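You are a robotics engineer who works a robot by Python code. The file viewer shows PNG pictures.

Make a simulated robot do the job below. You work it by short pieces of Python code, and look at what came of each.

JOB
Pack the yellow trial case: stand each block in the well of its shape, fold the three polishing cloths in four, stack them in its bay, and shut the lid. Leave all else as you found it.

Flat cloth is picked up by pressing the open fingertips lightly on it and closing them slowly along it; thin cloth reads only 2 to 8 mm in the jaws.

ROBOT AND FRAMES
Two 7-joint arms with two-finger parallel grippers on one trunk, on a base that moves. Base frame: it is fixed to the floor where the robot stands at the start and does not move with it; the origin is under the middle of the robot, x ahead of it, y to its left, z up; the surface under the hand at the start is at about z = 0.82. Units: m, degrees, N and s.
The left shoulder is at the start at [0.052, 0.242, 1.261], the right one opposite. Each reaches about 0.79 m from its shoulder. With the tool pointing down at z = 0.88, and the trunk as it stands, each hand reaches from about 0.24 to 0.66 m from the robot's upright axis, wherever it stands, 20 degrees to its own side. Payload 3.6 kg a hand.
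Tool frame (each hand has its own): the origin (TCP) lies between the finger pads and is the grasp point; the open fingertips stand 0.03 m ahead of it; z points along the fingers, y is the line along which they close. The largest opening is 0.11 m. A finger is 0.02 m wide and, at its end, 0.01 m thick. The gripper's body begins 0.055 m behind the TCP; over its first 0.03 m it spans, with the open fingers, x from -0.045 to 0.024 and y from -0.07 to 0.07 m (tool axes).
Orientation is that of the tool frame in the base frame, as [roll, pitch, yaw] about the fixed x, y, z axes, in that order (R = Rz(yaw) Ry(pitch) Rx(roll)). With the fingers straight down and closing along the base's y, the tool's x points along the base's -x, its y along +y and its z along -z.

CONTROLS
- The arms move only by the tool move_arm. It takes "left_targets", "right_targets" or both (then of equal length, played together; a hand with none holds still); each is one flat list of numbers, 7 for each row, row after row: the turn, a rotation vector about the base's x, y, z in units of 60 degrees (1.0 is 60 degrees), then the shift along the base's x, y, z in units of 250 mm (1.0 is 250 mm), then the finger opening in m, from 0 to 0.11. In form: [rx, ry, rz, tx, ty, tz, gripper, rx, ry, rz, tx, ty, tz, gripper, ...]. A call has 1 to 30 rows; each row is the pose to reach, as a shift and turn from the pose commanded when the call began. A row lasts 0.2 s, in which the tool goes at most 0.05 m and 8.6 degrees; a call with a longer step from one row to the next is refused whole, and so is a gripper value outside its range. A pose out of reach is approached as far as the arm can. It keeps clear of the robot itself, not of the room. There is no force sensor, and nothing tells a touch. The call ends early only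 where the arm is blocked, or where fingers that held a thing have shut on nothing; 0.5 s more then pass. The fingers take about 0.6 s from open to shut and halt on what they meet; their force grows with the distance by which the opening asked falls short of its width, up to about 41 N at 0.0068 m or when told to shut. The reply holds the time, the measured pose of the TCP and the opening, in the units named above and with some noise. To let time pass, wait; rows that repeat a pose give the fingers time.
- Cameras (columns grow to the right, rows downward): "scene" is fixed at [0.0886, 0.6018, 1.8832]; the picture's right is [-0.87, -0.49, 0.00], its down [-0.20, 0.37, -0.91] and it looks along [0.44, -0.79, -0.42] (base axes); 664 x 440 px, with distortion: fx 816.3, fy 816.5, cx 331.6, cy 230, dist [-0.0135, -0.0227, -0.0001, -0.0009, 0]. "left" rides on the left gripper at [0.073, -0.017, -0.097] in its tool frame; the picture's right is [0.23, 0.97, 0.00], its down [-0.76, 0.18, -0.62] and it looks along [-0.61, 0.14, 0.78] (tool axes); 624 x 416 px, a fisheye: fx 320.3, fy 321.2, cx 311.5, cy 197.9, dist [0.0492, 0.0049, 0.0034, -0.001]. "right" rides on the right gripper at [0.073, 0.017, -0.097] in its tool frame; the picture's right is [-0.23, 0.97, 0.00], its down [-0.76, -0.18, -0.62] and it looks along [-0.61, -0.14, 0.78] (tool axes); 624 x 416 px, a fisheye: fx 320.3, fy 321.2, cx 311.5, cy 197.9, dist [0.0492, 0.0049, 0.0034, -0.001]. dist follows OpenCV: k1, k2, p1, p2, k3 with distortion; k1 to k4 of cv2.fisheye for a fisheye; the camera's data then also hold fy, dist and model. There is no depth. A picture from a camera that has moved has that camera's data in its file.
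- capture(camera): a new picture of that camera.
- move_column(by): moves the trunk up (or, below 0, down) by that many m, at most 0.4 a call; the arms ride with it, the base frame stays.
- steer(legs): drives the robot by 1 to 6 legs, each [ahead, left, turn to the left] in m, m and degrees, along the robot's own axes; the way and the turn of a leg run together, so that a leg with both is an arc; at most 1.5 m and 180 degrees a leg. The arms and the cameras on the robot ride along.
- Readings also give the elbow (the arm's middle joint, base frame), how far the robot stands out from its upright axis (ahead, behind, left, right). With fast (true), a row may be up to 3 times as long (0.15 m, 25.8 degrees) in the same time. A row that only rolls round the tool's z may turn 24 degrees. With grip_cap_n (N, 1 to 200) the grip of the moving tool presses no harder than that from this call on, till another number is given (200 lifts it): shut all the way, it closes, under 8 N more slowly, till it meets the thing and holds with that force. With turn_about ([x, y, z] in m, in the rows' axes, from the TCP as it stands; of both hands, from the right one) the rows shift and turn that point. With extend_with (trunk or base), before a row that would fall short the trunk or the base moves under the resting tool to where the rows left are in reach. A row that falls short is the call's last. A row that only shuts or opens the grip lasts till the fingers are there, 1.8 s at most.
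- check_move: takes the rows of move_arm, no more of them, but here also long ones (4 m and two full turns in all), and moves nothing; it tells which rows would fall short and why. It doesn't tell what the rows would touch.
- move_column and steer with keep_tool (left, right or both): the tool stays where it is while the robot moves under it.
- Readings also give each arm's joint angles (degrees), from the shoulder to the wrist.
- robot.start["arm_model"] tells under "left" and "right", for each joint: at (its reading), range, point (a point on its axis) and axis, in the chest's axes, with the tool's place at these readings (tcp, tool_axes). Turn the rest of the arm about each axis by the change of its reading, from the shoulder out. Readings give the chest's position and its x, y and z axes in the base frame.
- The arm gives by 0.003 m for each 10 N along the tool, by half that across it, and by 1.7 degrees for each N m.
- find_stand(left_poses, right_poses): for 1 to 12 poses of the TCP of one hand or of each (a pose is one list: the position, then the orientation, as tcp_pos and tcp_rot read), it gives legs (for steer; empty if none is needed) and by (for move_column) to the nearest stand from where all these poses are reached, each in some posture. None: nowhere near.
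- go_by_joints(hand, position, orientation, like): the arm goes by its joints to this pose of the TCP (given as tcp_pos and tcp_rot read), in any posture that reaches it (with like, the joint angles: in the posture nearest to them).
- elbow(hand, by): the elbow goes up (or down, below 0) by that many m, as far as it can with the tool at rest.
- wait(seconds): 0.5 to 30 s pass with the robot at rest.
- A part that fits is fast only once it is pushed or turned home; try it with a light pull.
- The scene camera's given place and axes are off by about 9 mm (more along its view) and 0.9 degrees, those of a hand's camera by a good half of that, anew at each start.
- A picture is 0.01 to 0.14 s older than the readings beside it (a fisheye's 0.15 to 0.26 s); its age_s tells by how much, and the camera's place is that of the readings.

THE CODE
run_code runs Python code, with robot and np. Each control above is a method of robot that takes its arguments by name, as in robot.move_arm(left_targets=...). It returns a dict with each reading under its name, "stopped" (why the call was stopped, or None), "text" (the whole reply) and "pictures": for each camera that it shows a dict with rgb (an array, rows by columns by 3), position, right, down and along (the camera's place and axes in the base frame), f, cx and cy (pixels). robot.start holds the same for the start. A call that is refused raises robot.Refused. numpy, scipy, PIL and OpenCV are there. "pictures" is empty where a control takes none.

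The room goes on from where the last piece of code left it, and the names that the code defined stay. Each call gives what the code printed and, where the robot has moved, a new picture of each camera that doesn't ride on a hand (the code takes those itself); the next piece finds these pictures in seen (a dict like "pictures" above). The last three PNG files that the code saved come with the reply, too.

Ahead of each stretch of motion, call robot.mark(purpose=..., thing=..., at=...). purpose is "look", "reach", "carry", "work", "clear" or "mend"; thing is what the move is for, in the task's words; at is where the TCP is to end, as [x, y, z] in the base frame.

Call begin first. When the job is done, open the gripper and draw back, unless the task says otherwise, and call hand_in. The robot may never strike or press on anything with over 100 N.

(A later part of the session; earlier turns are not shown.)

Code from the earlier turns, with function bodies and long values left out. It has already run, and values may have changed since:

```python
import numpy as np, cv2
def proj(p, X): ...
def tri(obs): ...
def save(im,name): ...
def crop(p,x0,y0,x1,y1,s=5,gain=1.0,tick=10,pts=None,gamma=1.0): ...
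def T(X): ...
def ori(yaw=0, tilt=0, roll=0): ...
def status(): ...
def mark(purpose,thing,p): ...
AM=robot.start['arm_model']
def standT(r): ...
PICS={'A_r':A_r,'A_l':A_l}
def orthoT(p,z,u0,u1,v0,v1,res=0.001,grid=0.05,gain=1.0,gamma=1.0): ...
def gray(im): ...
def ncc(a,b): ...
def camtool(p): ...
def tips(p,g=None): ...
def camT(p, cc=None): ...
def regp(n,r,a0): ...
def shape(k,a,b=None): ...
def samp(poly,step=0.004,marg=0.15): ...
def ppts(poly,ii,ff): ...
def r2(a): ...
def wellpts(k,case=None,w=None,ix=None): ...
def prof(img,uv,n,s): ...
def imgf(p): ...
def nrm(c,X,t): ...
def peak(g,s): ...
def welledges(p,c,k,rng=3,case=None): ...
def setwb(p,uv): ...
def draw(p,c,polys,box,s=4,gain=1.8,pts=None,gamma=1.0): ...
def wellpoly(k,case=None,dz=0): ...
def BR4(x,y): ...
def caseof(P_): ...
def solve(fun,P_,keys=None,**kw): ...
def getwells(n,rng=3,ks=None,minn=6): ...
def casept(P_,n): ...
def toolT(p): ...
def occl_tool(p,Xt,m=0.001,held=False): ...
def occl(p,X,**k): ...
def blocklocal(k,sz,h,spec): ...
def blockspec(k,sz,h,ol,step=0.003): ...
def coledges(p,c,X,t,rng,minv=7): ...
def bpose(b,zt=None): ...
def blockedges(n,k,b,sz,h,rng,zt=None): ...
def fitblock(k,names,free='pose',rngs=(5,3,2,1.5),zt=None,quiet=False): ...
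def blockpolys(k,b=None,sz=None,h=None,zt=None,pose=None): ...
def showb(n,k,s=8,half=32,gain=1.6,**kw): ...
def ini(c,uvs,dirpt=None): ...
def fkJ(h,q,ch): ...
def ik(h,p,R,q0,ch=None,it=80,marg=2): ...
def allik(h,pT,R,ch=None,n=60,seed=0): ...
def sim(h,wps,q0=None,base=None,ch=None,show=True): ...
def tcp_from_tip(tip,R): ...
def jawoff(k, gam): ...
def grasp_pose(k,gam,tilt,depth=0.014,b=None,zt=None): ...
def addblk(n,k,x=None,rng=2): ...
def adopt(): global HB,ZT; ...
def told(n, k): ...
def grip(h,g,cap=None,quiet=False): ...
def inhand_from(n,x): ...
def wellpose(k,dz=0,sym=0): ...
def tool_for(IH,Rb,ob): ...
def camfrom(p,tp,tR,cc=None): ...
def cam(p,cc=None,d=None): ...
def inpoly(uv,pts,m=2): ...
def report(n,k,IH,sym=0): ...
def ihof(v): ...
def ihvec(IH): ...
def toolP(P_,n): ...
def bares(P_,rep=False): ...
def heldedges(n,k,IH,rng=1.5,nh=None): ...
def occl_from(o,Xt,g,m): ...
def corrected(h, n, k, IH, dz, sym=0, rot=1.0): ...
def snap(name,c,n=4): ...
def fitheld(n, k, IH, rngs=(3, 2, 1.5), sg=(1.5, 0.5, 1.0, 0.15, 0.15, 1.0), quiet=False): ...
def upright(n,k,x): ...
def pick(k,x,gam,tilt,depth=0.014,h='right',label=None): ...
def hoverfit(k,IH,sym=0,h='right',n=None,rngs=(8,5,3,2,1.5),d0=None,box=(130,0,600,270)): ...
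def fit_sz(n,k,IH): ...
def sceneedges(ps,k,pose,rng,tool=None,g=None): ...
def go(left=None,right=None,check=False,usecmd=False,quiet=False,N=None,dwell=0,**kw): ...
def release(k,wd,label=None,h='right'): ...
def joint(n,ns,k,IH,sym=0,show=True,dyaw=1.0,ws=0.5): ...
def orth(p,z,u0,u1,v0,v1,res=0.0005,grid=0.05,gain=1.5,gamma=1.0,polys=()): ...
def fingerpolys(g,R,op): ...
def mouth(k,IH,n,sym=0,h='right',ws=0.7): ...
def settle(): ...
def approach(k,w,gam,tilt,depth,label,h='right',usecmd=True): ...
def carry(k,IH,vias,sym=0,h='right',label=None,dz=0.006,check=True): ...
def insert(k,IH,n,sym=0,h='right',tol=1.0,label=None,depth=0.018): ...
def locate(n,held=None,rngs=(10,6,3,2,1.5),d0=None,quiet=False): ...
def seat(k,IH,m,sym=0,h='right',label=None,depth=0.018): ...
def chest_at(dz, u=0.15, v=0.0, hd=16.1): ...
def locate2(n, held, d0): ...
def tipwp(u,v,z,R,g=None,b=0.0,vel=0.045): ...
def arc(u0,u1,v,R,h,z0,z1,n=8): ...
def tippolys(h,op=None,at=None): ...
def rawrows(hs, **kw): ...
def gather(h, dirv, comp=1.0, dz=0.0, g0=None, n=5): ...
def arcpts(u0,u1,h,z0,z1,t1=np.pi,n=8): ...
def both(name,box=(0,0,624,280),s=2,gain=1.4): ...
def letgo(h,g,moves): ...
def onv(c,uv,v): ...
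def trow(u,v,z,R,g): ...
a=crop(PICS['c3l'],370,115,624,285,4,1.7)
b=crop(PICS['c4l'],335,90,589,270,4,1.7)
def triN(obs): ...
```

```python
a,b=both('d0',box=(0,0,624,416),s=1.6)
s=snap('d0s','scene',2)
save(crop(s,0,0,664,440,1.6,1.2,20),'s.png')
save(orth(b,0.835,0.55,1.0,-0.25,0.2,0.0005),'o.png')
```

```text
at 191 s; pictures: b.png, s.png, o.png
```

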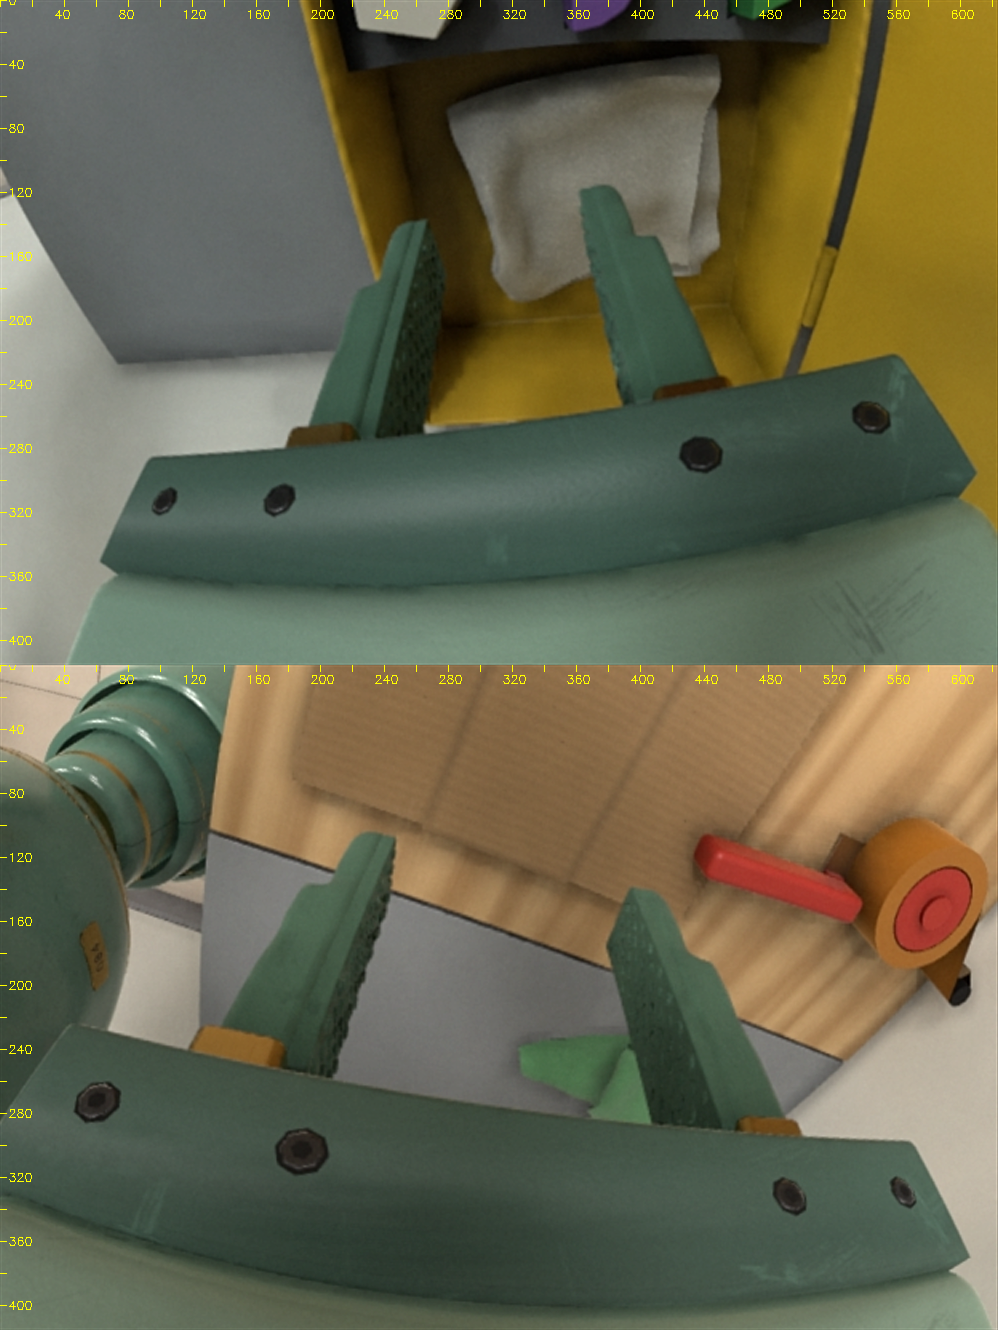

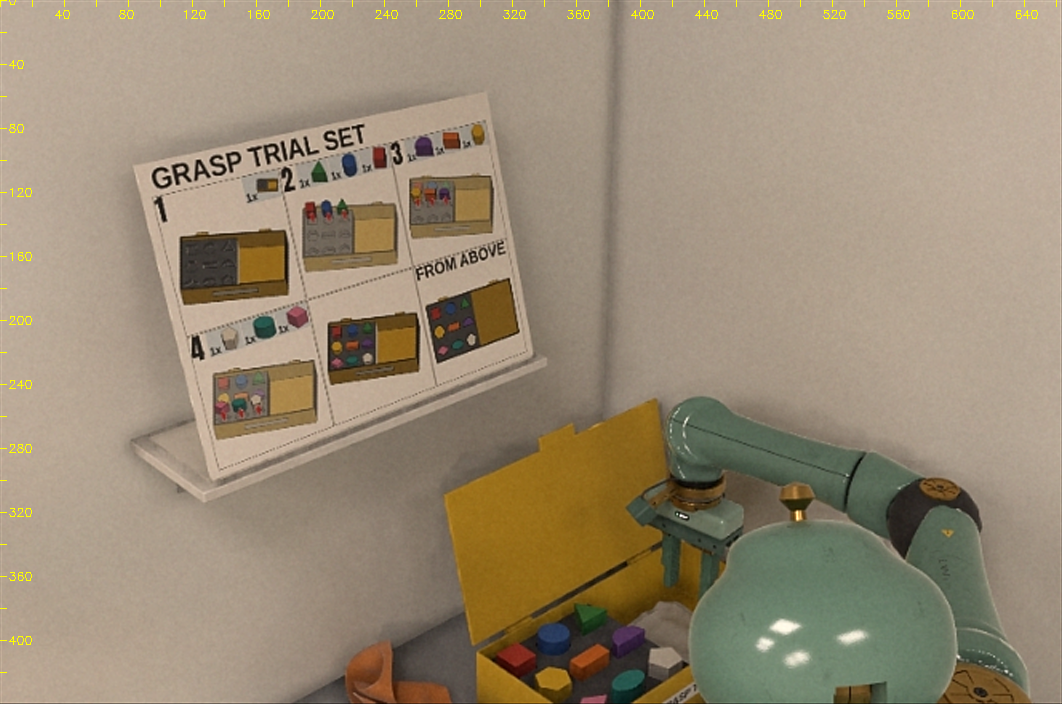

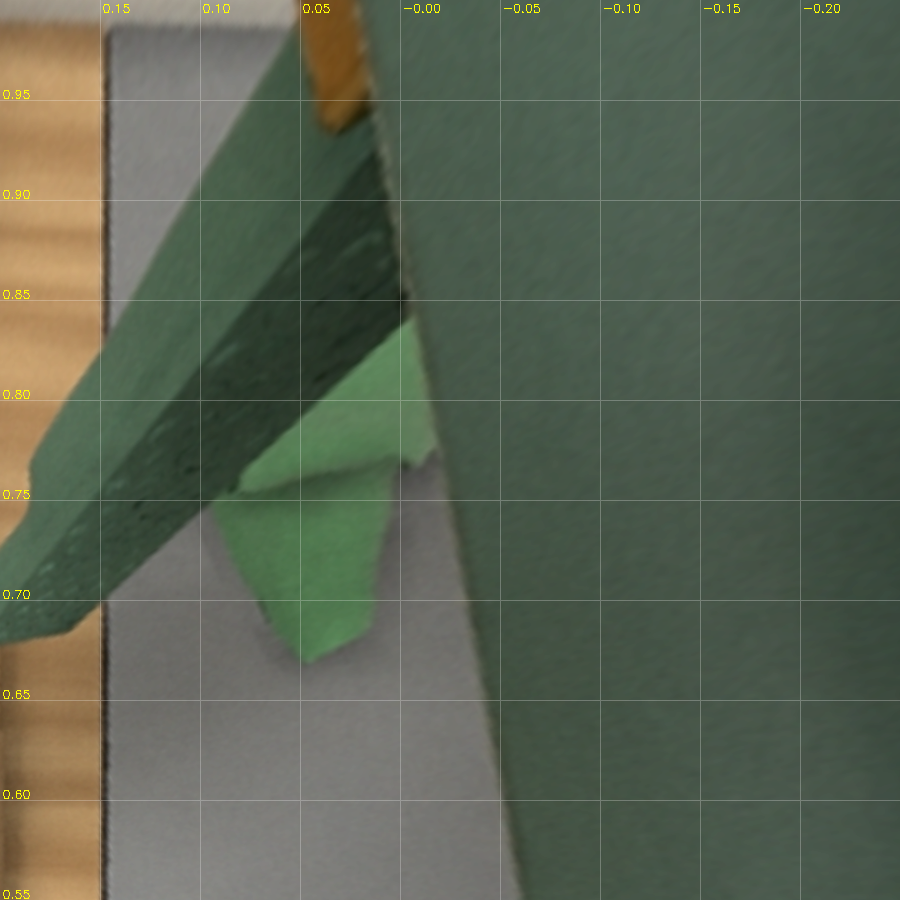

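```python
ims=[]
for n in ['c3r','c3l','c4r','c4l','c5r','c5l']:
    p=PICS[n]; c=cam(p)
    uv=proj(c,np.array([[0.78,0.03,0.835]]))
    print(n,np.round(T(p['position']),3),uv)
    x,y=np.ravel(uv)
    x0=int(np.clip(x-110,0,404)); y0=int(np.clip(y-90,0,236))
    ims.append(crop(p,x0,y0,x0+220,y0+180,3,1.5,10))
save(np.vstack([np.hstack(ims[0:2]),np.hstack(ims[2:4]),np.hstack(ims[4:6])]),'g.png')
```

```text
c3r [ 0.613 -0.226  0.992] [[209.2947 322.1166]]
c3l [0.611 0.143 0.992] [[515.9974 217.8648]]
c4r [ 0.635 -0.227  1.026] [[233.9863 293.4308]]
c4l [0.631 0.145 1.026] [[474.6176 185.0316]]
c5r [ 0.533 -0.137  0.983] [[557.4636 273.1299]]
c5l [0.551 0.29  1.128] [[396.9146 252.0496]]
at 191 s; pictures: g.png
```

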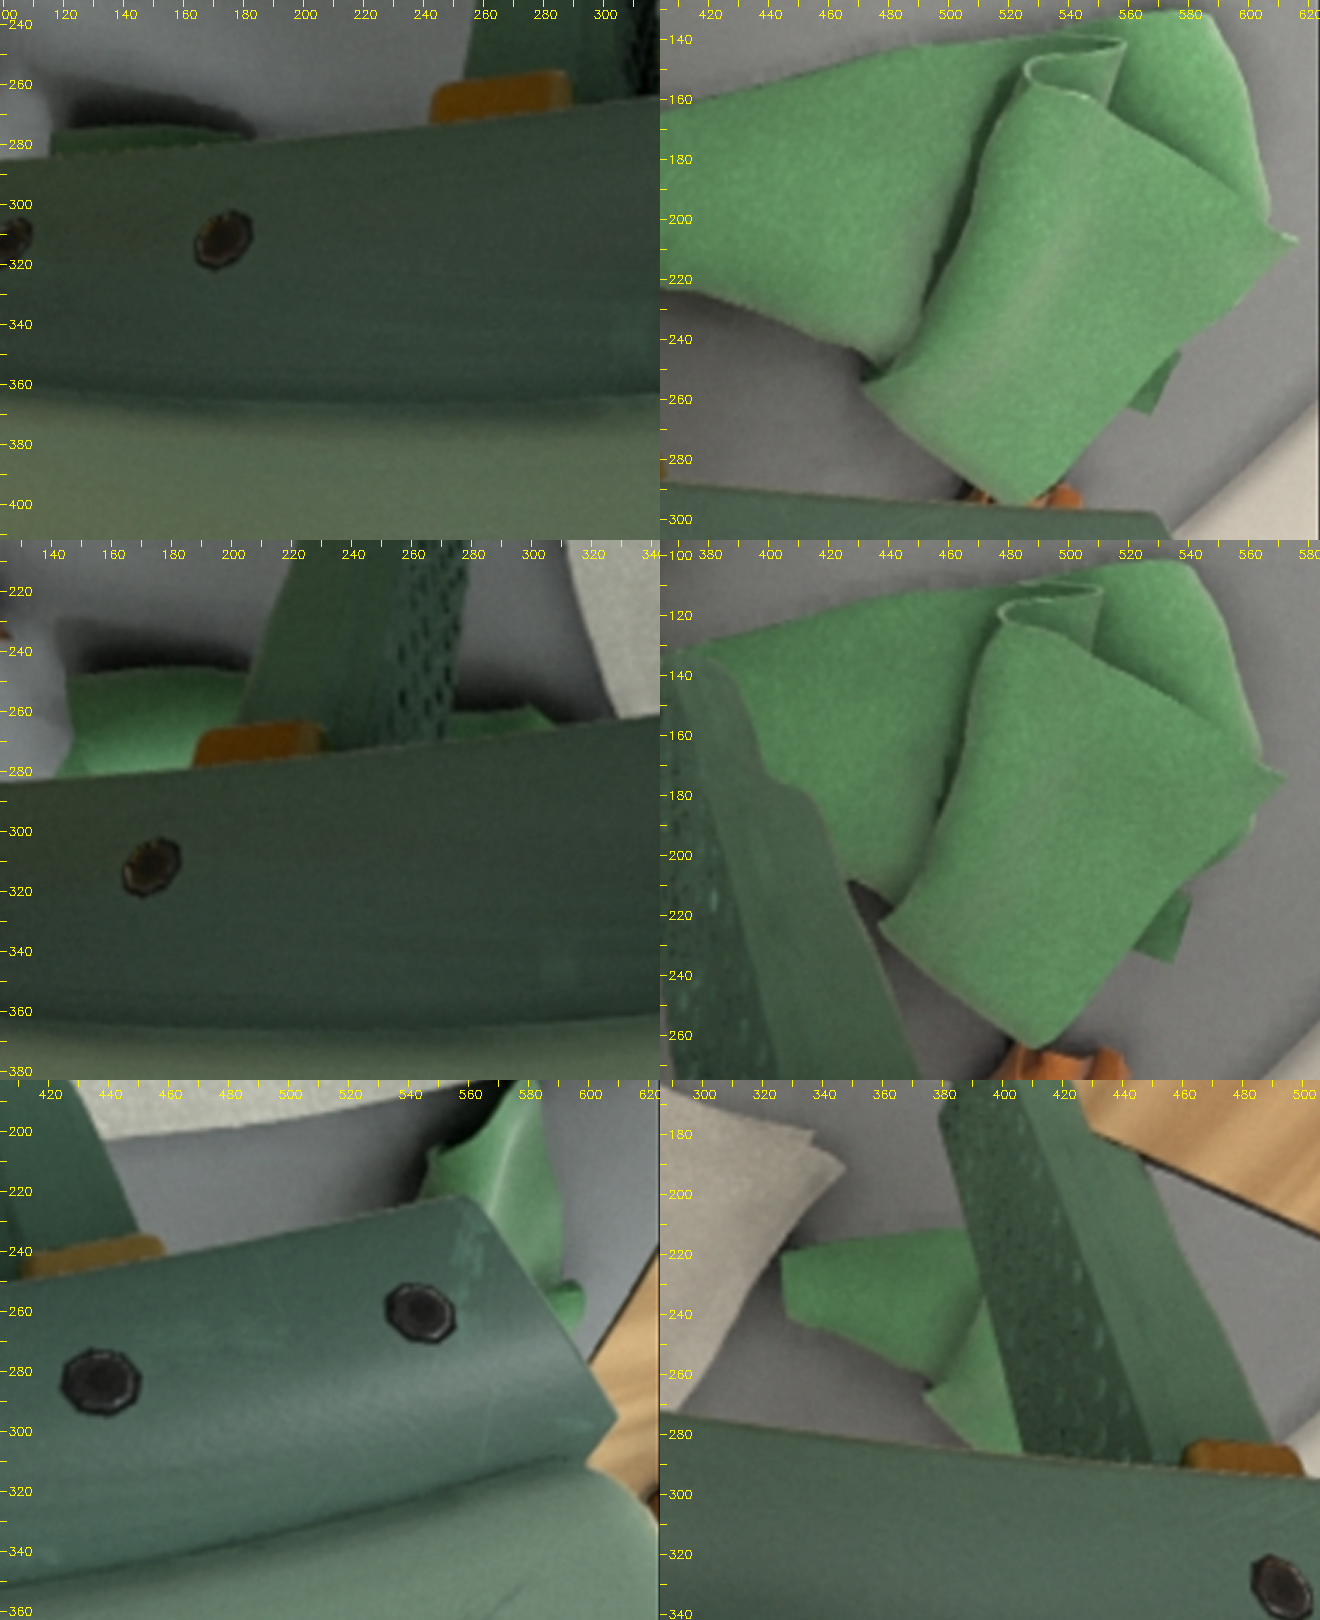

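```python
res=[]
for n,p in PICS.items():
    im=p['rgb'].astype(float)
    if im.shape[1]!=624: continue
    c=cam(p)
    P=np.array([[0.70,0.03,0.83],[0.78,0.03,0.845],[0.84,0.03,0.85],[0.8,-0.02,0.85],[0.8,0.08,0.84]])
    uv=np.array(proj(c,P)).reshape(-1,2)
    ok=0
    for x,y in uv:
        if 0<=x<623 and 0<=y<415:
            r,g,b=im[int(y),int(x)]
            if g>1.3*r and g>1.3*b: ok+=1
    if ok>=3: res.append((n,ok,uv[1].round(),np.round(T(p['position']),3)))
for r_ in res: print(r_)
ims=[]
for n,ok,(x,y),_ in res[:12]:
    x0=int(np.clip(x-80,0,464)); y0=int(np.clip(y-70,0,276))
    im=crop(PICS[n],x0,y0,x0+160,y0+140,3,1.5,10); cv2.putText(im,n,(200,400),0,0.8,(255,255,255),2); ims.append(im)
while len(ims)%3: ims.append(np.zeros_like(ims[0]))
save(np.vstack([np.hstack(ims[i:i+3]) for i in range(0,len(ims),3)]),'g.png')
```

```text
('A_r', 3, array([478., 212.]), array([ 0.394, -0.328,  1.301]))
('A_l', 3, array([184., 248.]), array([0.279, 0.029, 1.233]))
('B_l', 5, array([206., 191.]), array([0.431, 0.029, 1.233]))
('b0', 3, array([569.,  69.]), array([ 0.677, -0.239,  1.056]))
('top1', 3, array([223., 258.]), array([ 0.615, -0.354,  1.176]))
('top1l', 3, array([ 82., 143.]), array([0.405, 0.254, 1.256]))
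('top2', 4, array([ 47., 159.]), array([ 0.551, -0.283,  1.137]))
('c3l', 3, array([522., 228.]), array([0.611, 0.143, 0.992]))
('c10l', 4, array([388., 271.]), array([0.53 , 0.34 , 1.148]))
('c11l', 4, array([388., 271.]), array([0.531, 0.34 , 1.148]))
('c12l', 3, array([388., 271.]), array([0.531, 0.34 , 1.148]))
('c14r', 4, array([373., 202.]), array([0.546, 0.017, 1.116]))
('c14l', 4, array([388., 271.]), array([0.531, 0.34 , 1.148]))
('d0l', 4, array([388., 271.]), array([0.531, 0.34 , 1.148]))
at 191 s; pictures: g.png
```

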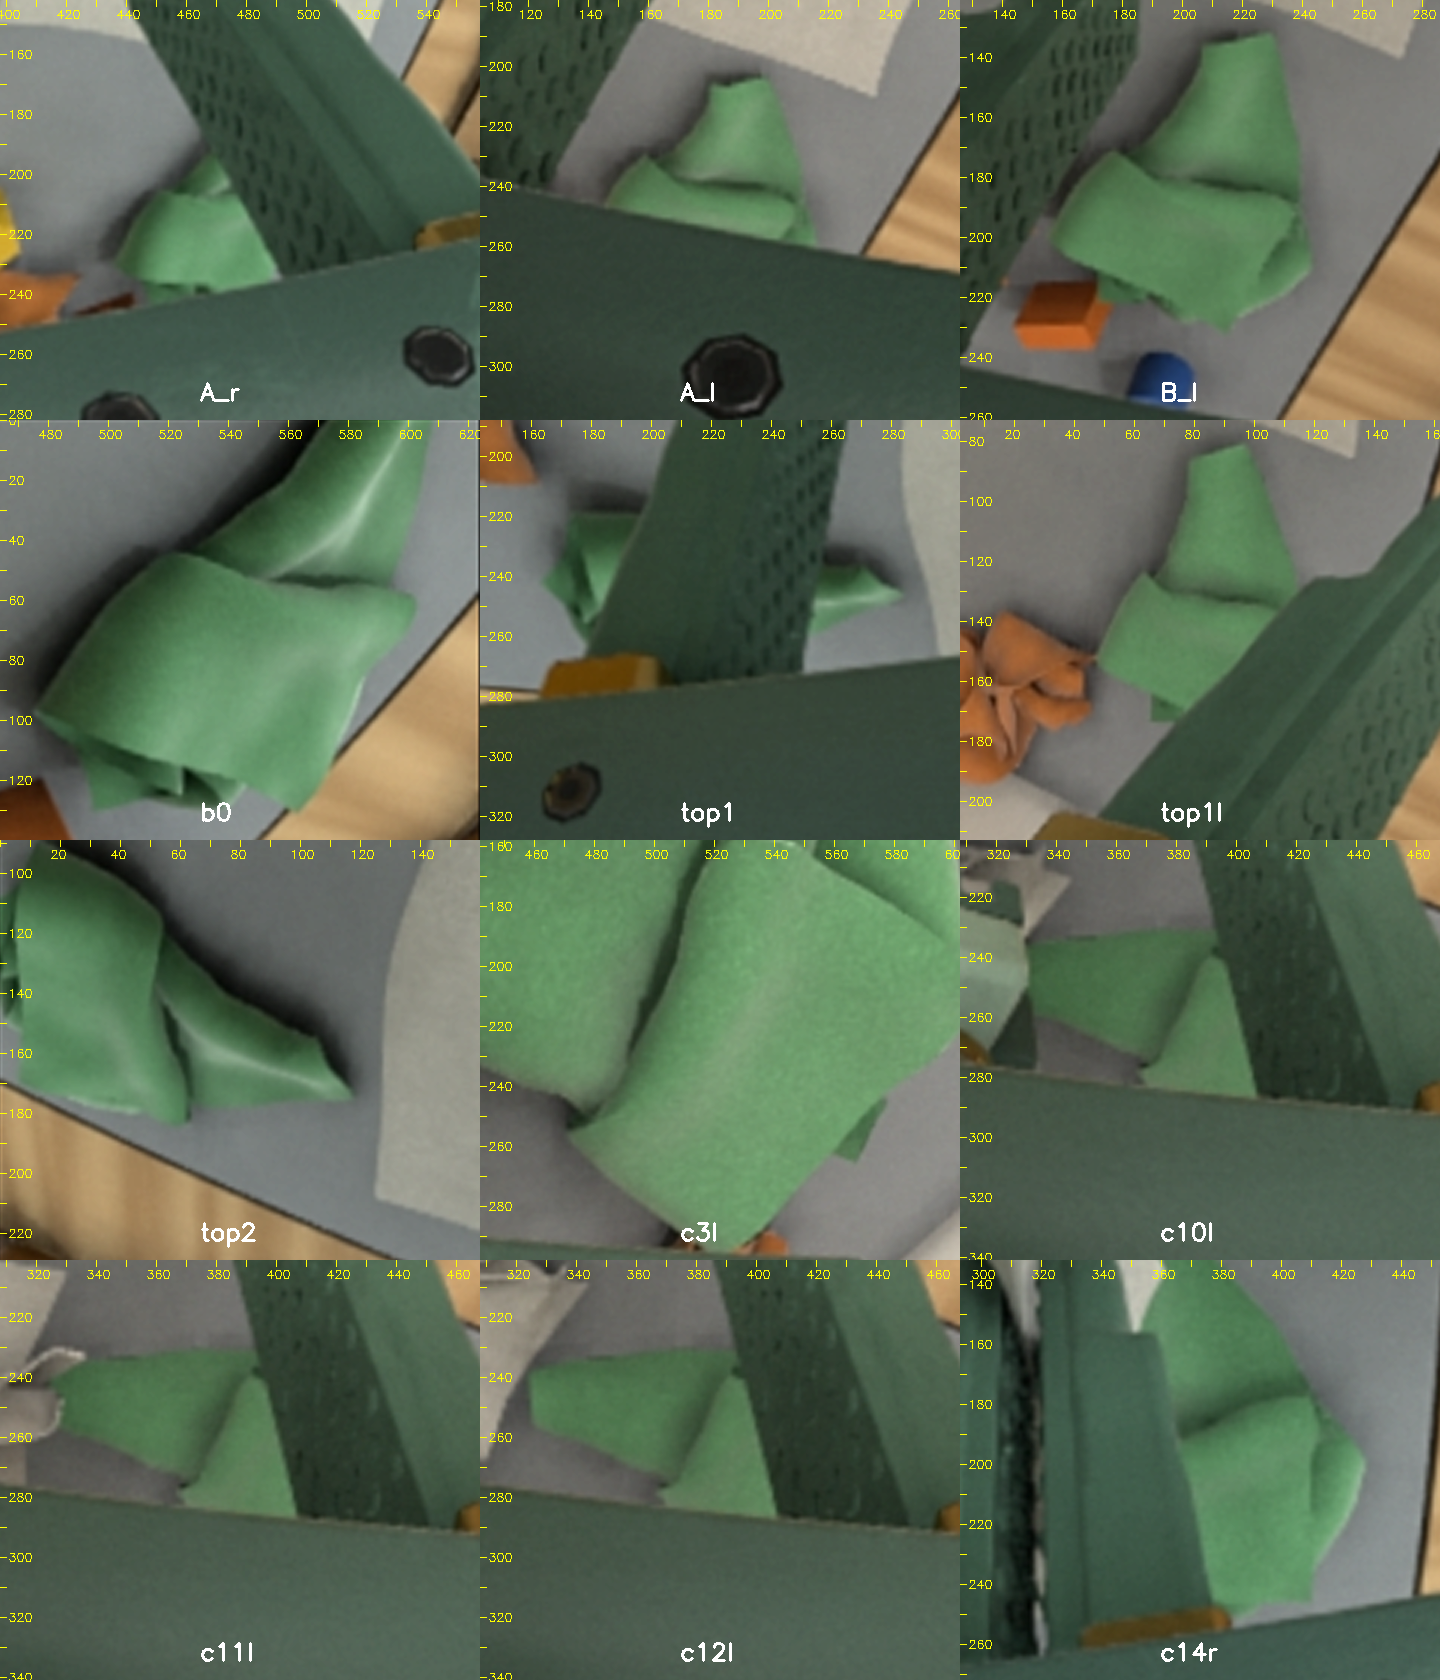

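```python
for j in robot.start['arm_model']['left']['joints'] if 'joints' in robot.start['arm_model']['left'] else []: print(j['range'])
Ra=ori(28)
wps=[tipwp(0.69,-0.25,0.98,ori(-35),0.04,0.05),tipwp(0.69,0.02,0.90,Ra,0.04),tipwp(0.69,0.02,0.82,Ra,0.04)]
q=sim('right',wps)
go(right=wps,check=True)
for P in [(0.62,-0.08,1.20),(0.66,-0.08,1.20),(0.70,-0.08,1.20)]:
  for R in [ori(90),ori(90,0,-20),ori(60,0,0)]:
    w2=wps+[tipwp(0.69,0.0,1.0,ori(45),0.0,0.05),tipwp(*P,R,0.0)]
    sim('right',w2)
go(right=wps+[tipwp(0.69,0.0,1.0,ori(45),0.0,0.05),tipwp(0.64,-0.08,1.2,ori(90),0.0)],check=True)
```

```text
sim err 0.0 q [  84.   13.  -86.   76.  108. -104.   74.] elbow [ 0.563 -0.239  1.066] min v -0.488
18 rows: every row is in reach
sim err 0.0499 q [ 133.   34.  -85.   91.  162. -132.   30.] elbow [ 0.471 -0.356  1.346] min v -0.488
sim err 0.0 q [ 127.   31.  -73.  105.  158. -143.   48.] elbow [ 0.521 -0.342  1.286] min v -0.488
sim err 0.0493 q [ 145.   33. -102.   90.  162. -117.   46.] elbow [ 0.51  -0.355  1.294] min v -0.488
sim err 0.0411 q [ 130.   29.  -83.   80.  162. -139.   28.] elbow [ 0.493 -0.332  1.336] min v -0.488
sim err 0.0 q [ 124.   29.  -72.   98.  153. -145.   43.] elbow [ 0.531 -0.332  1.274] min v -0.488
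sim err 0.0384 q [ 136.   29.  -94.   80.  162. -127.   48.] elbow [ 0.534 -0.326  1.273] min v -0.488
sim err 0.0294 q [ 138.   23. -103.   68.  162. -124.    6.] elbow [ 0.534 -0.299  1.289] min v -0.488
sim err 0.0 q [ 121.   27.  -70.   89.  148. -146.   37.] elbow [ 0.541 -0.317  1.262] min v -0.488
sim err 0.0291 q [ 138.   23. -104.   68.  162. -123.   36.] elbow [ 0.533 -0.299  1.291] min v -0.488
28 rows: right hand would fall short: row 27, 28 (row 27: joint 5 at its end (1 is at the shoulder); short by 0.032 m and 6.0 degrees; another posture of the arm reaches the last pose; with extend_with the robot looks for a place from which the rows are in reach)
at 191 s; pictures: scene
```

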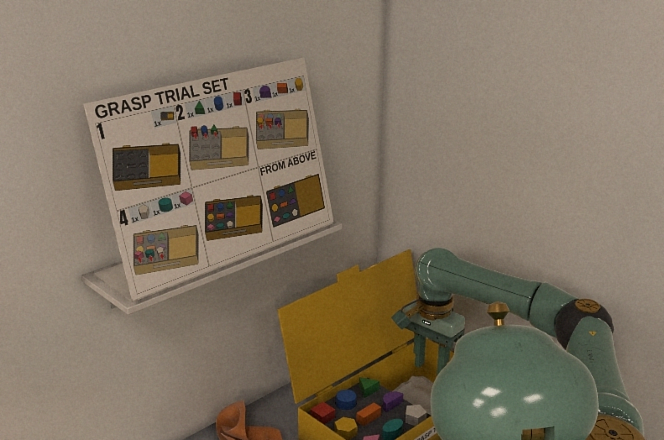

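```python
Ra=ori(28)
mark('reach','green polishing cloth',[0.69,0.025,0.85])
r=go(right=[tipwp(0.70,-0.25,0.98,ori(-35),0.04,0.08),tipwp(0.685,0.0,0.94,ori(22),0.04,0.03),tipwp(0.685,0.02,0.89,Ra,0.04)])
settle()
a,b=both('d1',box=(0,0,624,300),s=2)
save(np.hstack([orth(a,0.825,0.62,0.80,-0.07,0.13,0.00025,0.02,polys=tippolys('right')),orth(b,0.825,0.62,0.80,-0.07,0.13,0.00025,0.02)]),'o.png')
```

```text
left T [0.5607 0.2705 1.05  ] ypr [-79.9  -0.1  -0.1] g 0.0597 elb [0.383 0.499 1.23 ] q [124.0, 52.2, -101.1, 117.3, 142.0, -110.2, 13.4]
right T [0.6853 0.0203 0.9202] ypr [28.  -0.2 -0. ] g 0.0403 elb [ 0.572 -0.246  1.113] q [93.1, 14.1, -86.7, 81.0, 118.6, -110.2, 80.4]
t 194.9 chest [0.2169 0.0075 1.1531] stopped None
at 195 s; pictures: scene, b.png, o.png
```

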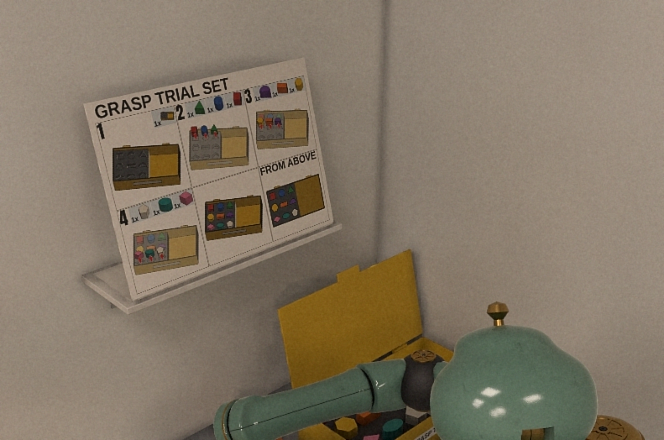

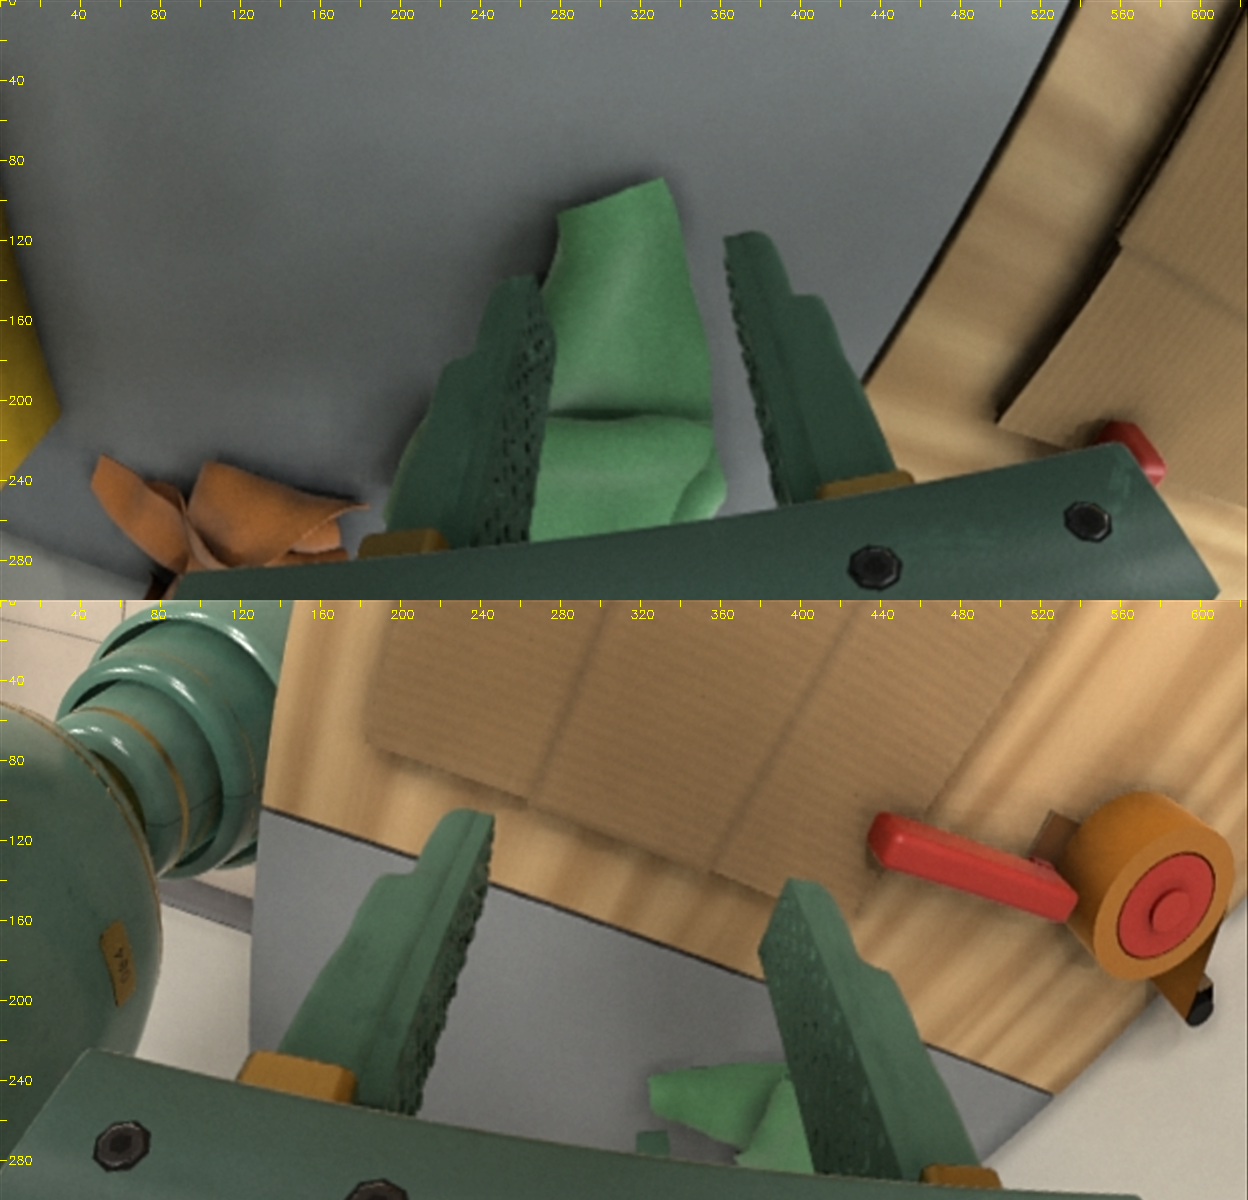

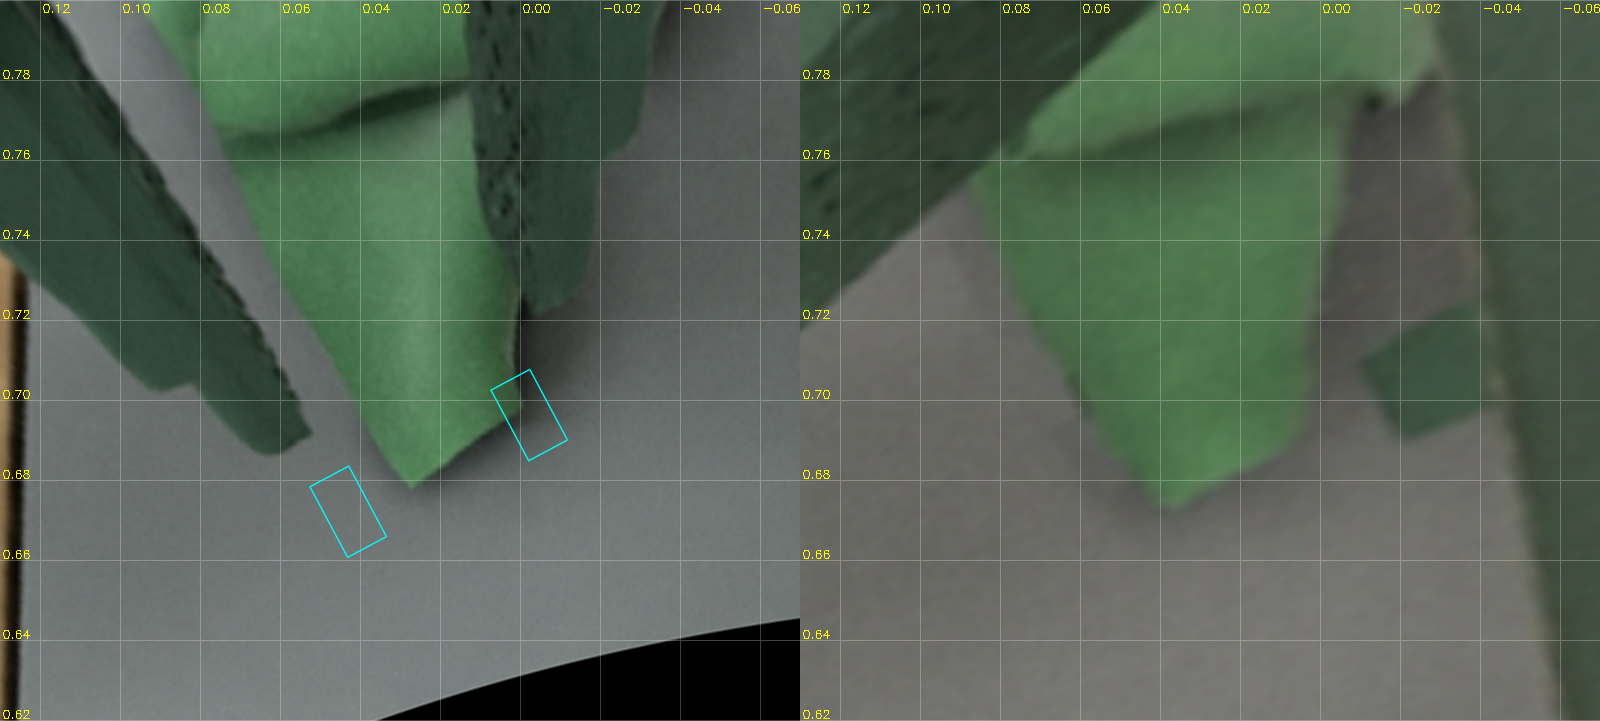

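```python
Ra=ori(29,0,-5)
mark('reach','green polishing cloth',[0.70,0.027,0.85])
r=go(right=[tipwp(0.6985,0.0265,0.85,Ra,0.031,0.01),tipwp(0.6985,0.0265,0.8205,Ra,0.031,0,0.02)],usecmd=True)
settle()
a=snap('d2r','right',4)
save(crop(a,200,40,440,240,4,1.5,10),'b.png')
```

```text
left T [0.5599 0.2703 1.0505] ypr [-79.9  -0.1  -0.1] g 0.0597 elb [0.383 0.499 1.231] q [123.9, 52.2, -101.1, 117.3, 141.9, -110.2, 13.4]
right T [0.6976 0.0291 0.8536] ypr [28.9 -0.1 -5. ] g 0.0312 elb [ 0.566 -0.216  1.078] q [86.9, 8.4, -89.7, 71.8, 107.9, -106.3, 75.1]
t 196.5 chest [0.2156 0.0072 1.1534] stopped None
at 197 s; pictures: scene, b.png
```

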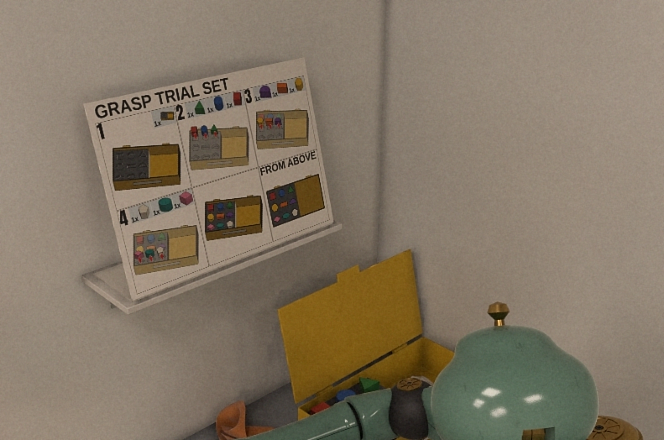

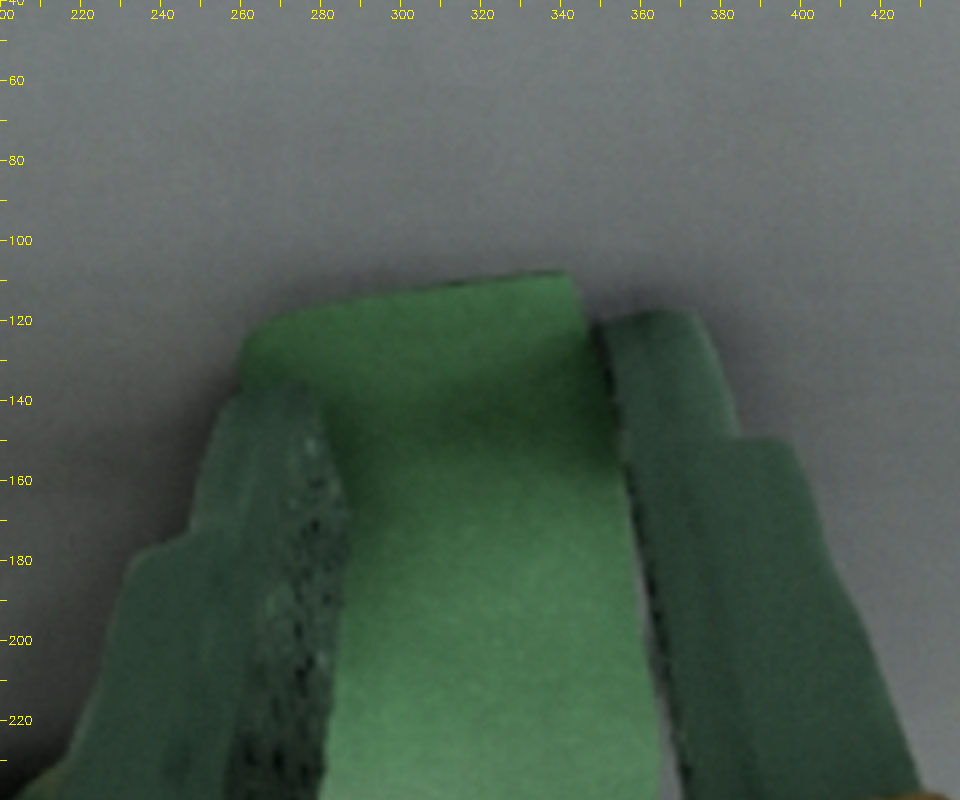

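```python
mark('work','green polishing cloth',[0.705,0.016,0.85])
n=np.array([np.sin(np.radians(29)),-np.cos(np.radians(29)),0])
r=rawrows({'right':gather('right',n,comp=1.0,n=4)},grip_cap_n=20)
status()
a=snap('d3r','right',4)
save(crop(a,200,40,440,240,4,1.5,10),'b.png')
```

```text
left T [0.5604 0.2706 1.0502] ypr [-79.9  -0.1  -0.1] g 0.0597 elb [0.383 0.499 1.23 ] q [124.0, 52.2, -101.1, 117.3, 142.0, -110.2, 13.4]
right T [0.7033 0.0182 0.8523] ypr [29.3 -0.1 -5.1] g 0.0008 elb [ 0.566 -0.224  1.077] q [86.7, 10.0, -89.4, 72.4, 107.5, -106.1, 73.6]
t 198.5 chest [0.2166 0.0076 1.1532] stopped None
at 199 s; pictures: scene, b.png
```

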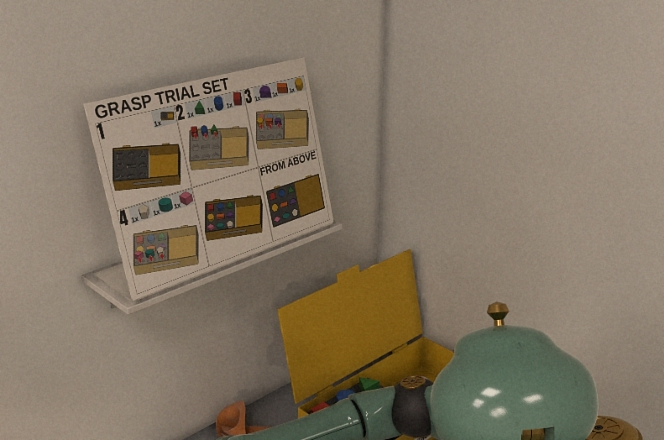

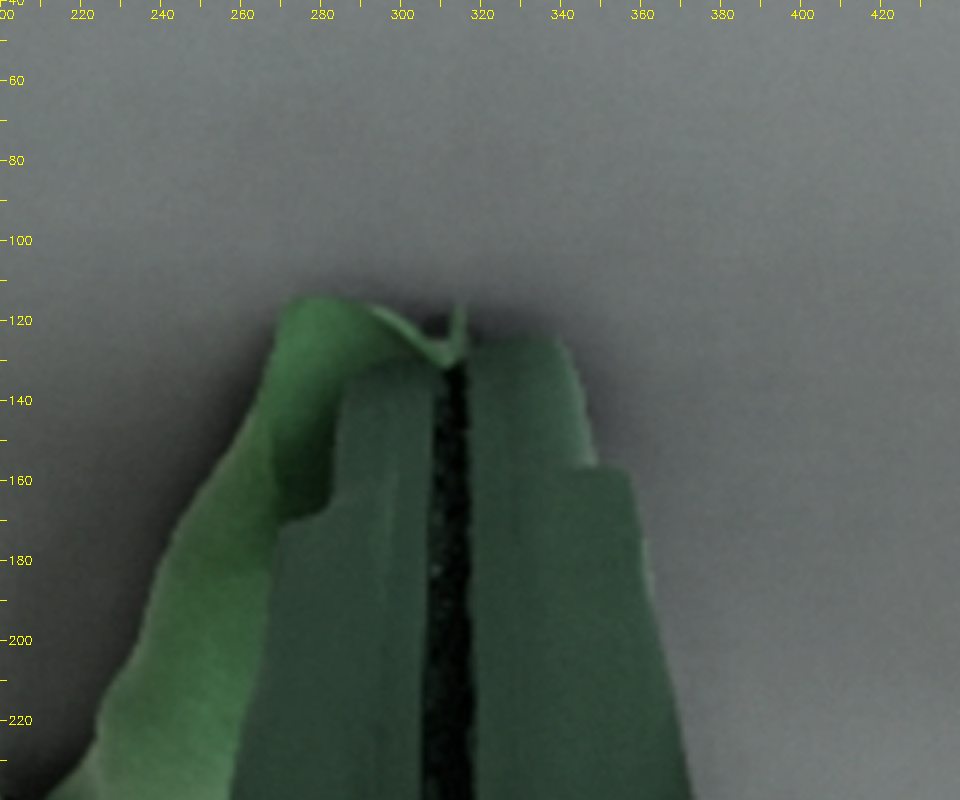

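```python
a=snap('d3r','right',8); b=snap('d3l','left',8)
print([robot.capture(camera='right')['right_grip_width'] for i in range(4)] if 'right_grip_width' in robot.capture(camera='right') else '')
ims=[crop(a,260,95,360,195,7,2.0,10),crop(b,300,200,400,300,7,1.6,10)]
old=PICS['c2r']; 
save(np.vstack([np.hstack(ims),np.hstack([crop(PICS['c2r'],260,95,360,195,7,2.0,10),crop(PICS['c3r'],260,95,360,195,7,2.0,10)])]),'b.png')
```

```text
at 199 s; pictures: b.png
```

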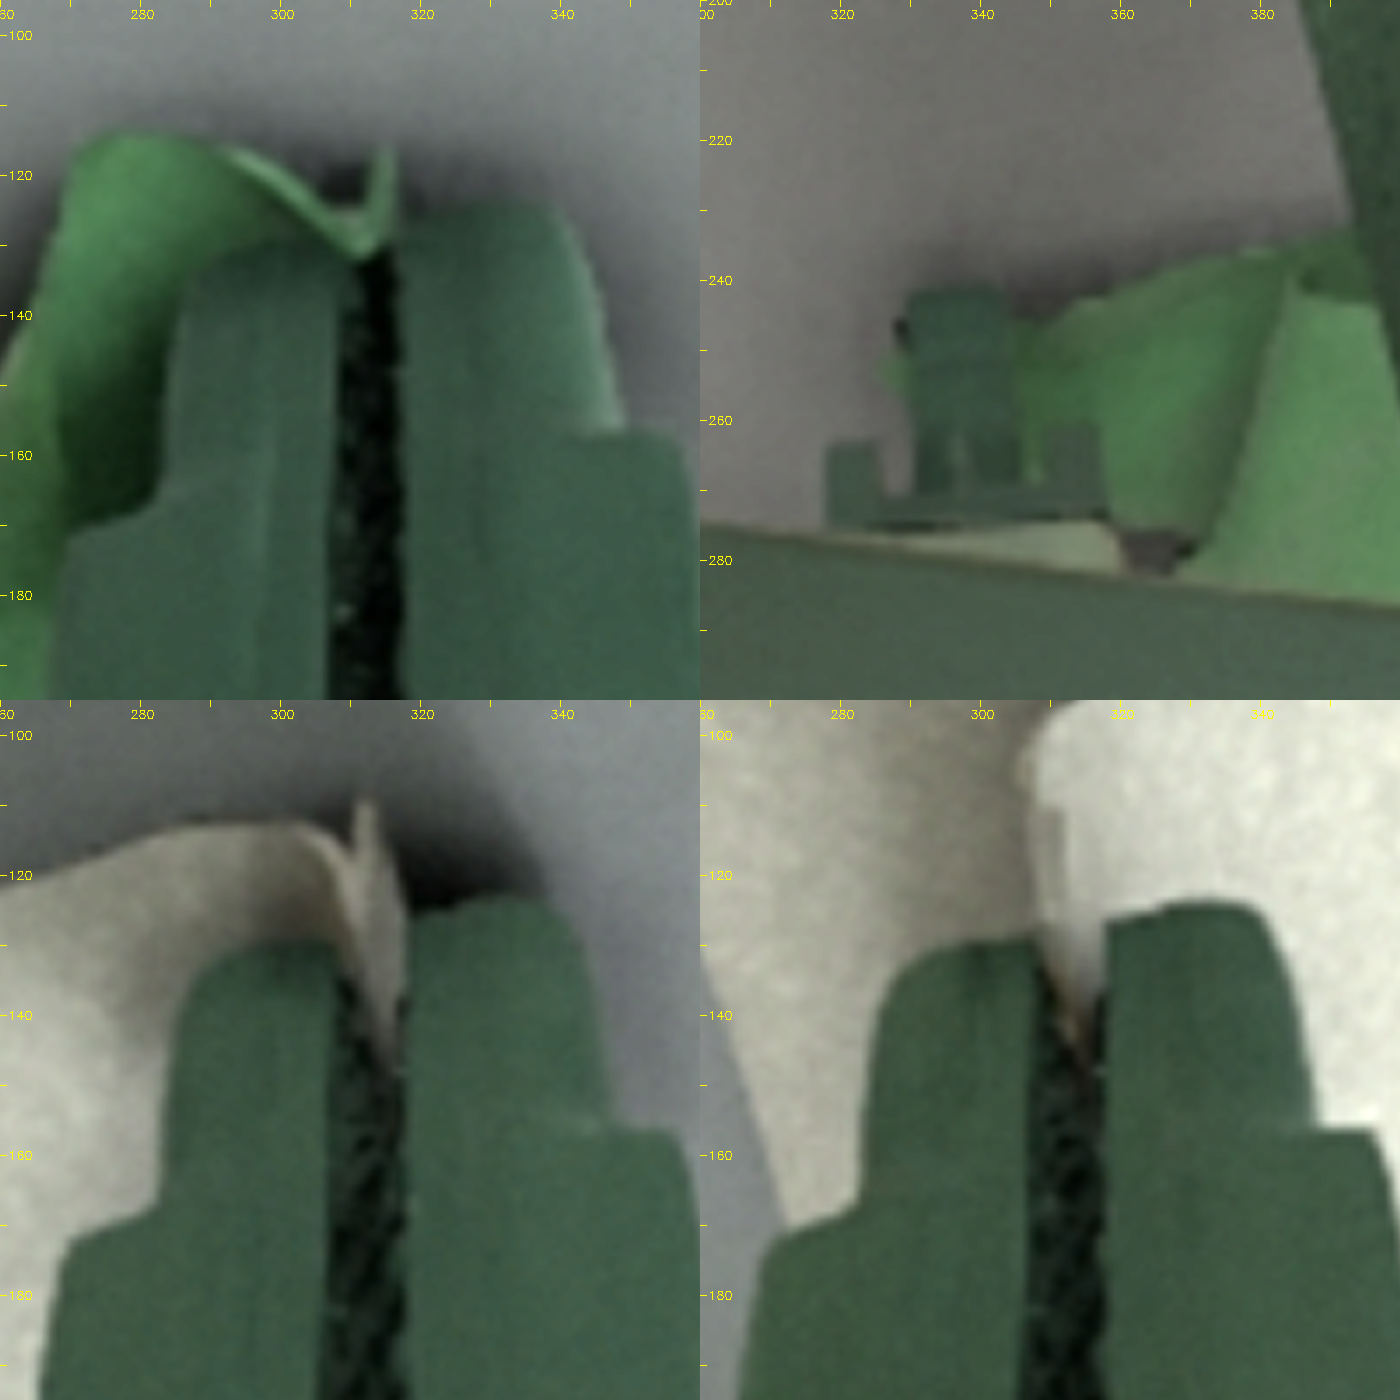

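```python
print(AM['left']['range']); print(AM['right']['range'])
for R,nm in [(ori(-90,70),'-90,70'),(ori(-90,85),'-90,85'),(ori(-70,70),'-70,70'),(ori(-90,55),'-90,55')]:
    print(nm); sim('left',[tipwp(0.64,0.17,0.98,R,0.06)]); sim('left',[tipwp(0.64,0.17,0.98,R,0.06),tipwp(0.64,0.0,0.96,R,0.06)])
for R in [ori(90,0,-25),ori(90,0,-40),ori(75,0,-30)]:
    sim('right',[tipwp(0.70,0.0,0.95,ori(40,0,-8),0,0.05),tipwp(0.64,-0.08,1.20,R,0.0)])
```

```text
[[-66.0, 170.0], [-23.0, 147.0], [-147.0, 147.0], [2.0, 144.0], [-164.0, 164.0], [-164.0, 164.0], [-172.0, 172.0]]
[[-66.0, 170.0], [-23.0, 147.0], [-147.0, 147.0], [2.0, 144.0], [-164.0, 164.0], [-164.0, 164.0], [-172.0, 172.0]]
-90,70
sim err 0.0 q [ 75.  53. -71.  92. 162. -71. -60.] elbow [0.379 0.501 1.067] min v 0.501
sim err 0.0002 q [ 78.  33. -80.  95. 142. -46. -54.] elbow [0.45  0.425 1.049] min v 0.425
-90,85
sim err 0.0001 q [ 51.  43. -41.  87. 162. -84. -57.] elbow [0.362 0.467 0.982] min v 0.467
sim err 0.0001 q [ 53.  26. -52.  91. 140. -61. -57.] elbow [0.407 0.388 0.948] min v 0.388
-70,70
sim err 0.0001 q [ 73.  63. -74. 111. 143. -38. -54.] elbow [0.333 0.53  1.081] min v 0.507
sim err 0.0001 q [ 108.   33. -122.  113.  102.   10.  -20.] elbow [0.467 0.428 1.172] min v 0.428
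-90,55
sim err 0.0 q [ 86.  52. -78.  96. 150. -72. -45.] elbow [0.393 0.501 1.104] min v 0.501
sim err 0.0 q [ 88.  31. -85.  97. 129. -52. -32.] elbow [0.47  0.415 1.093] min v 0.415
sim err 0.0 q [ 126.   32.  -73.  106.  150. -140.   45.] elbow [ 0.523 -0.343  1.281] min v -0.343
sim err 0.0 q [ 126.   34.  -72.  119.  136. -138.   50.] elbow [ 0.521 -0.353  1.276] min v -0.353
sim err 0.0 q [ 133.   29.  -81.  107.  149. -141.   61.] elbow [ 0.513 -0.328  1.308] min v -0.328
at 199 s; pictures: none, as the robot has not moved
```

```python
mark('work','green polishing cloth',[0.64,-0.08,1.22])
r=go(right=[tipwp(0.708,0.016,0.86,ori(30,0,-6),0.0,0.02),tipwp(0.70,0.0,0.94,ori(40,0,-8),0.0)],usecmd=True)
a,b=both('d4',box=(100,0,560,300),s=2.2)
```

```text
left T [0.5606 0.2705 1.05  ] ypr [-79.9  -0.1  -0.2] g 0.0597 elb [0.383 0.499 1.23 ] q [124.0, 52.2, -101.1, 117.3, 142.0, -110.2, 13.4]
right T [0.6972 0.0034 0.9698] ypr [40.  -0.2 -7.9] g 0.0008 elb [ 0.574 -0.246  1.151] q [100.3, 14.1, -88.4, 82.4, 123.4, -118.5, 74.0]
t 199.8 chest [0.2168 0.0074 1.1531] stopped None
at 200 s; pictures: scene, b.png
```

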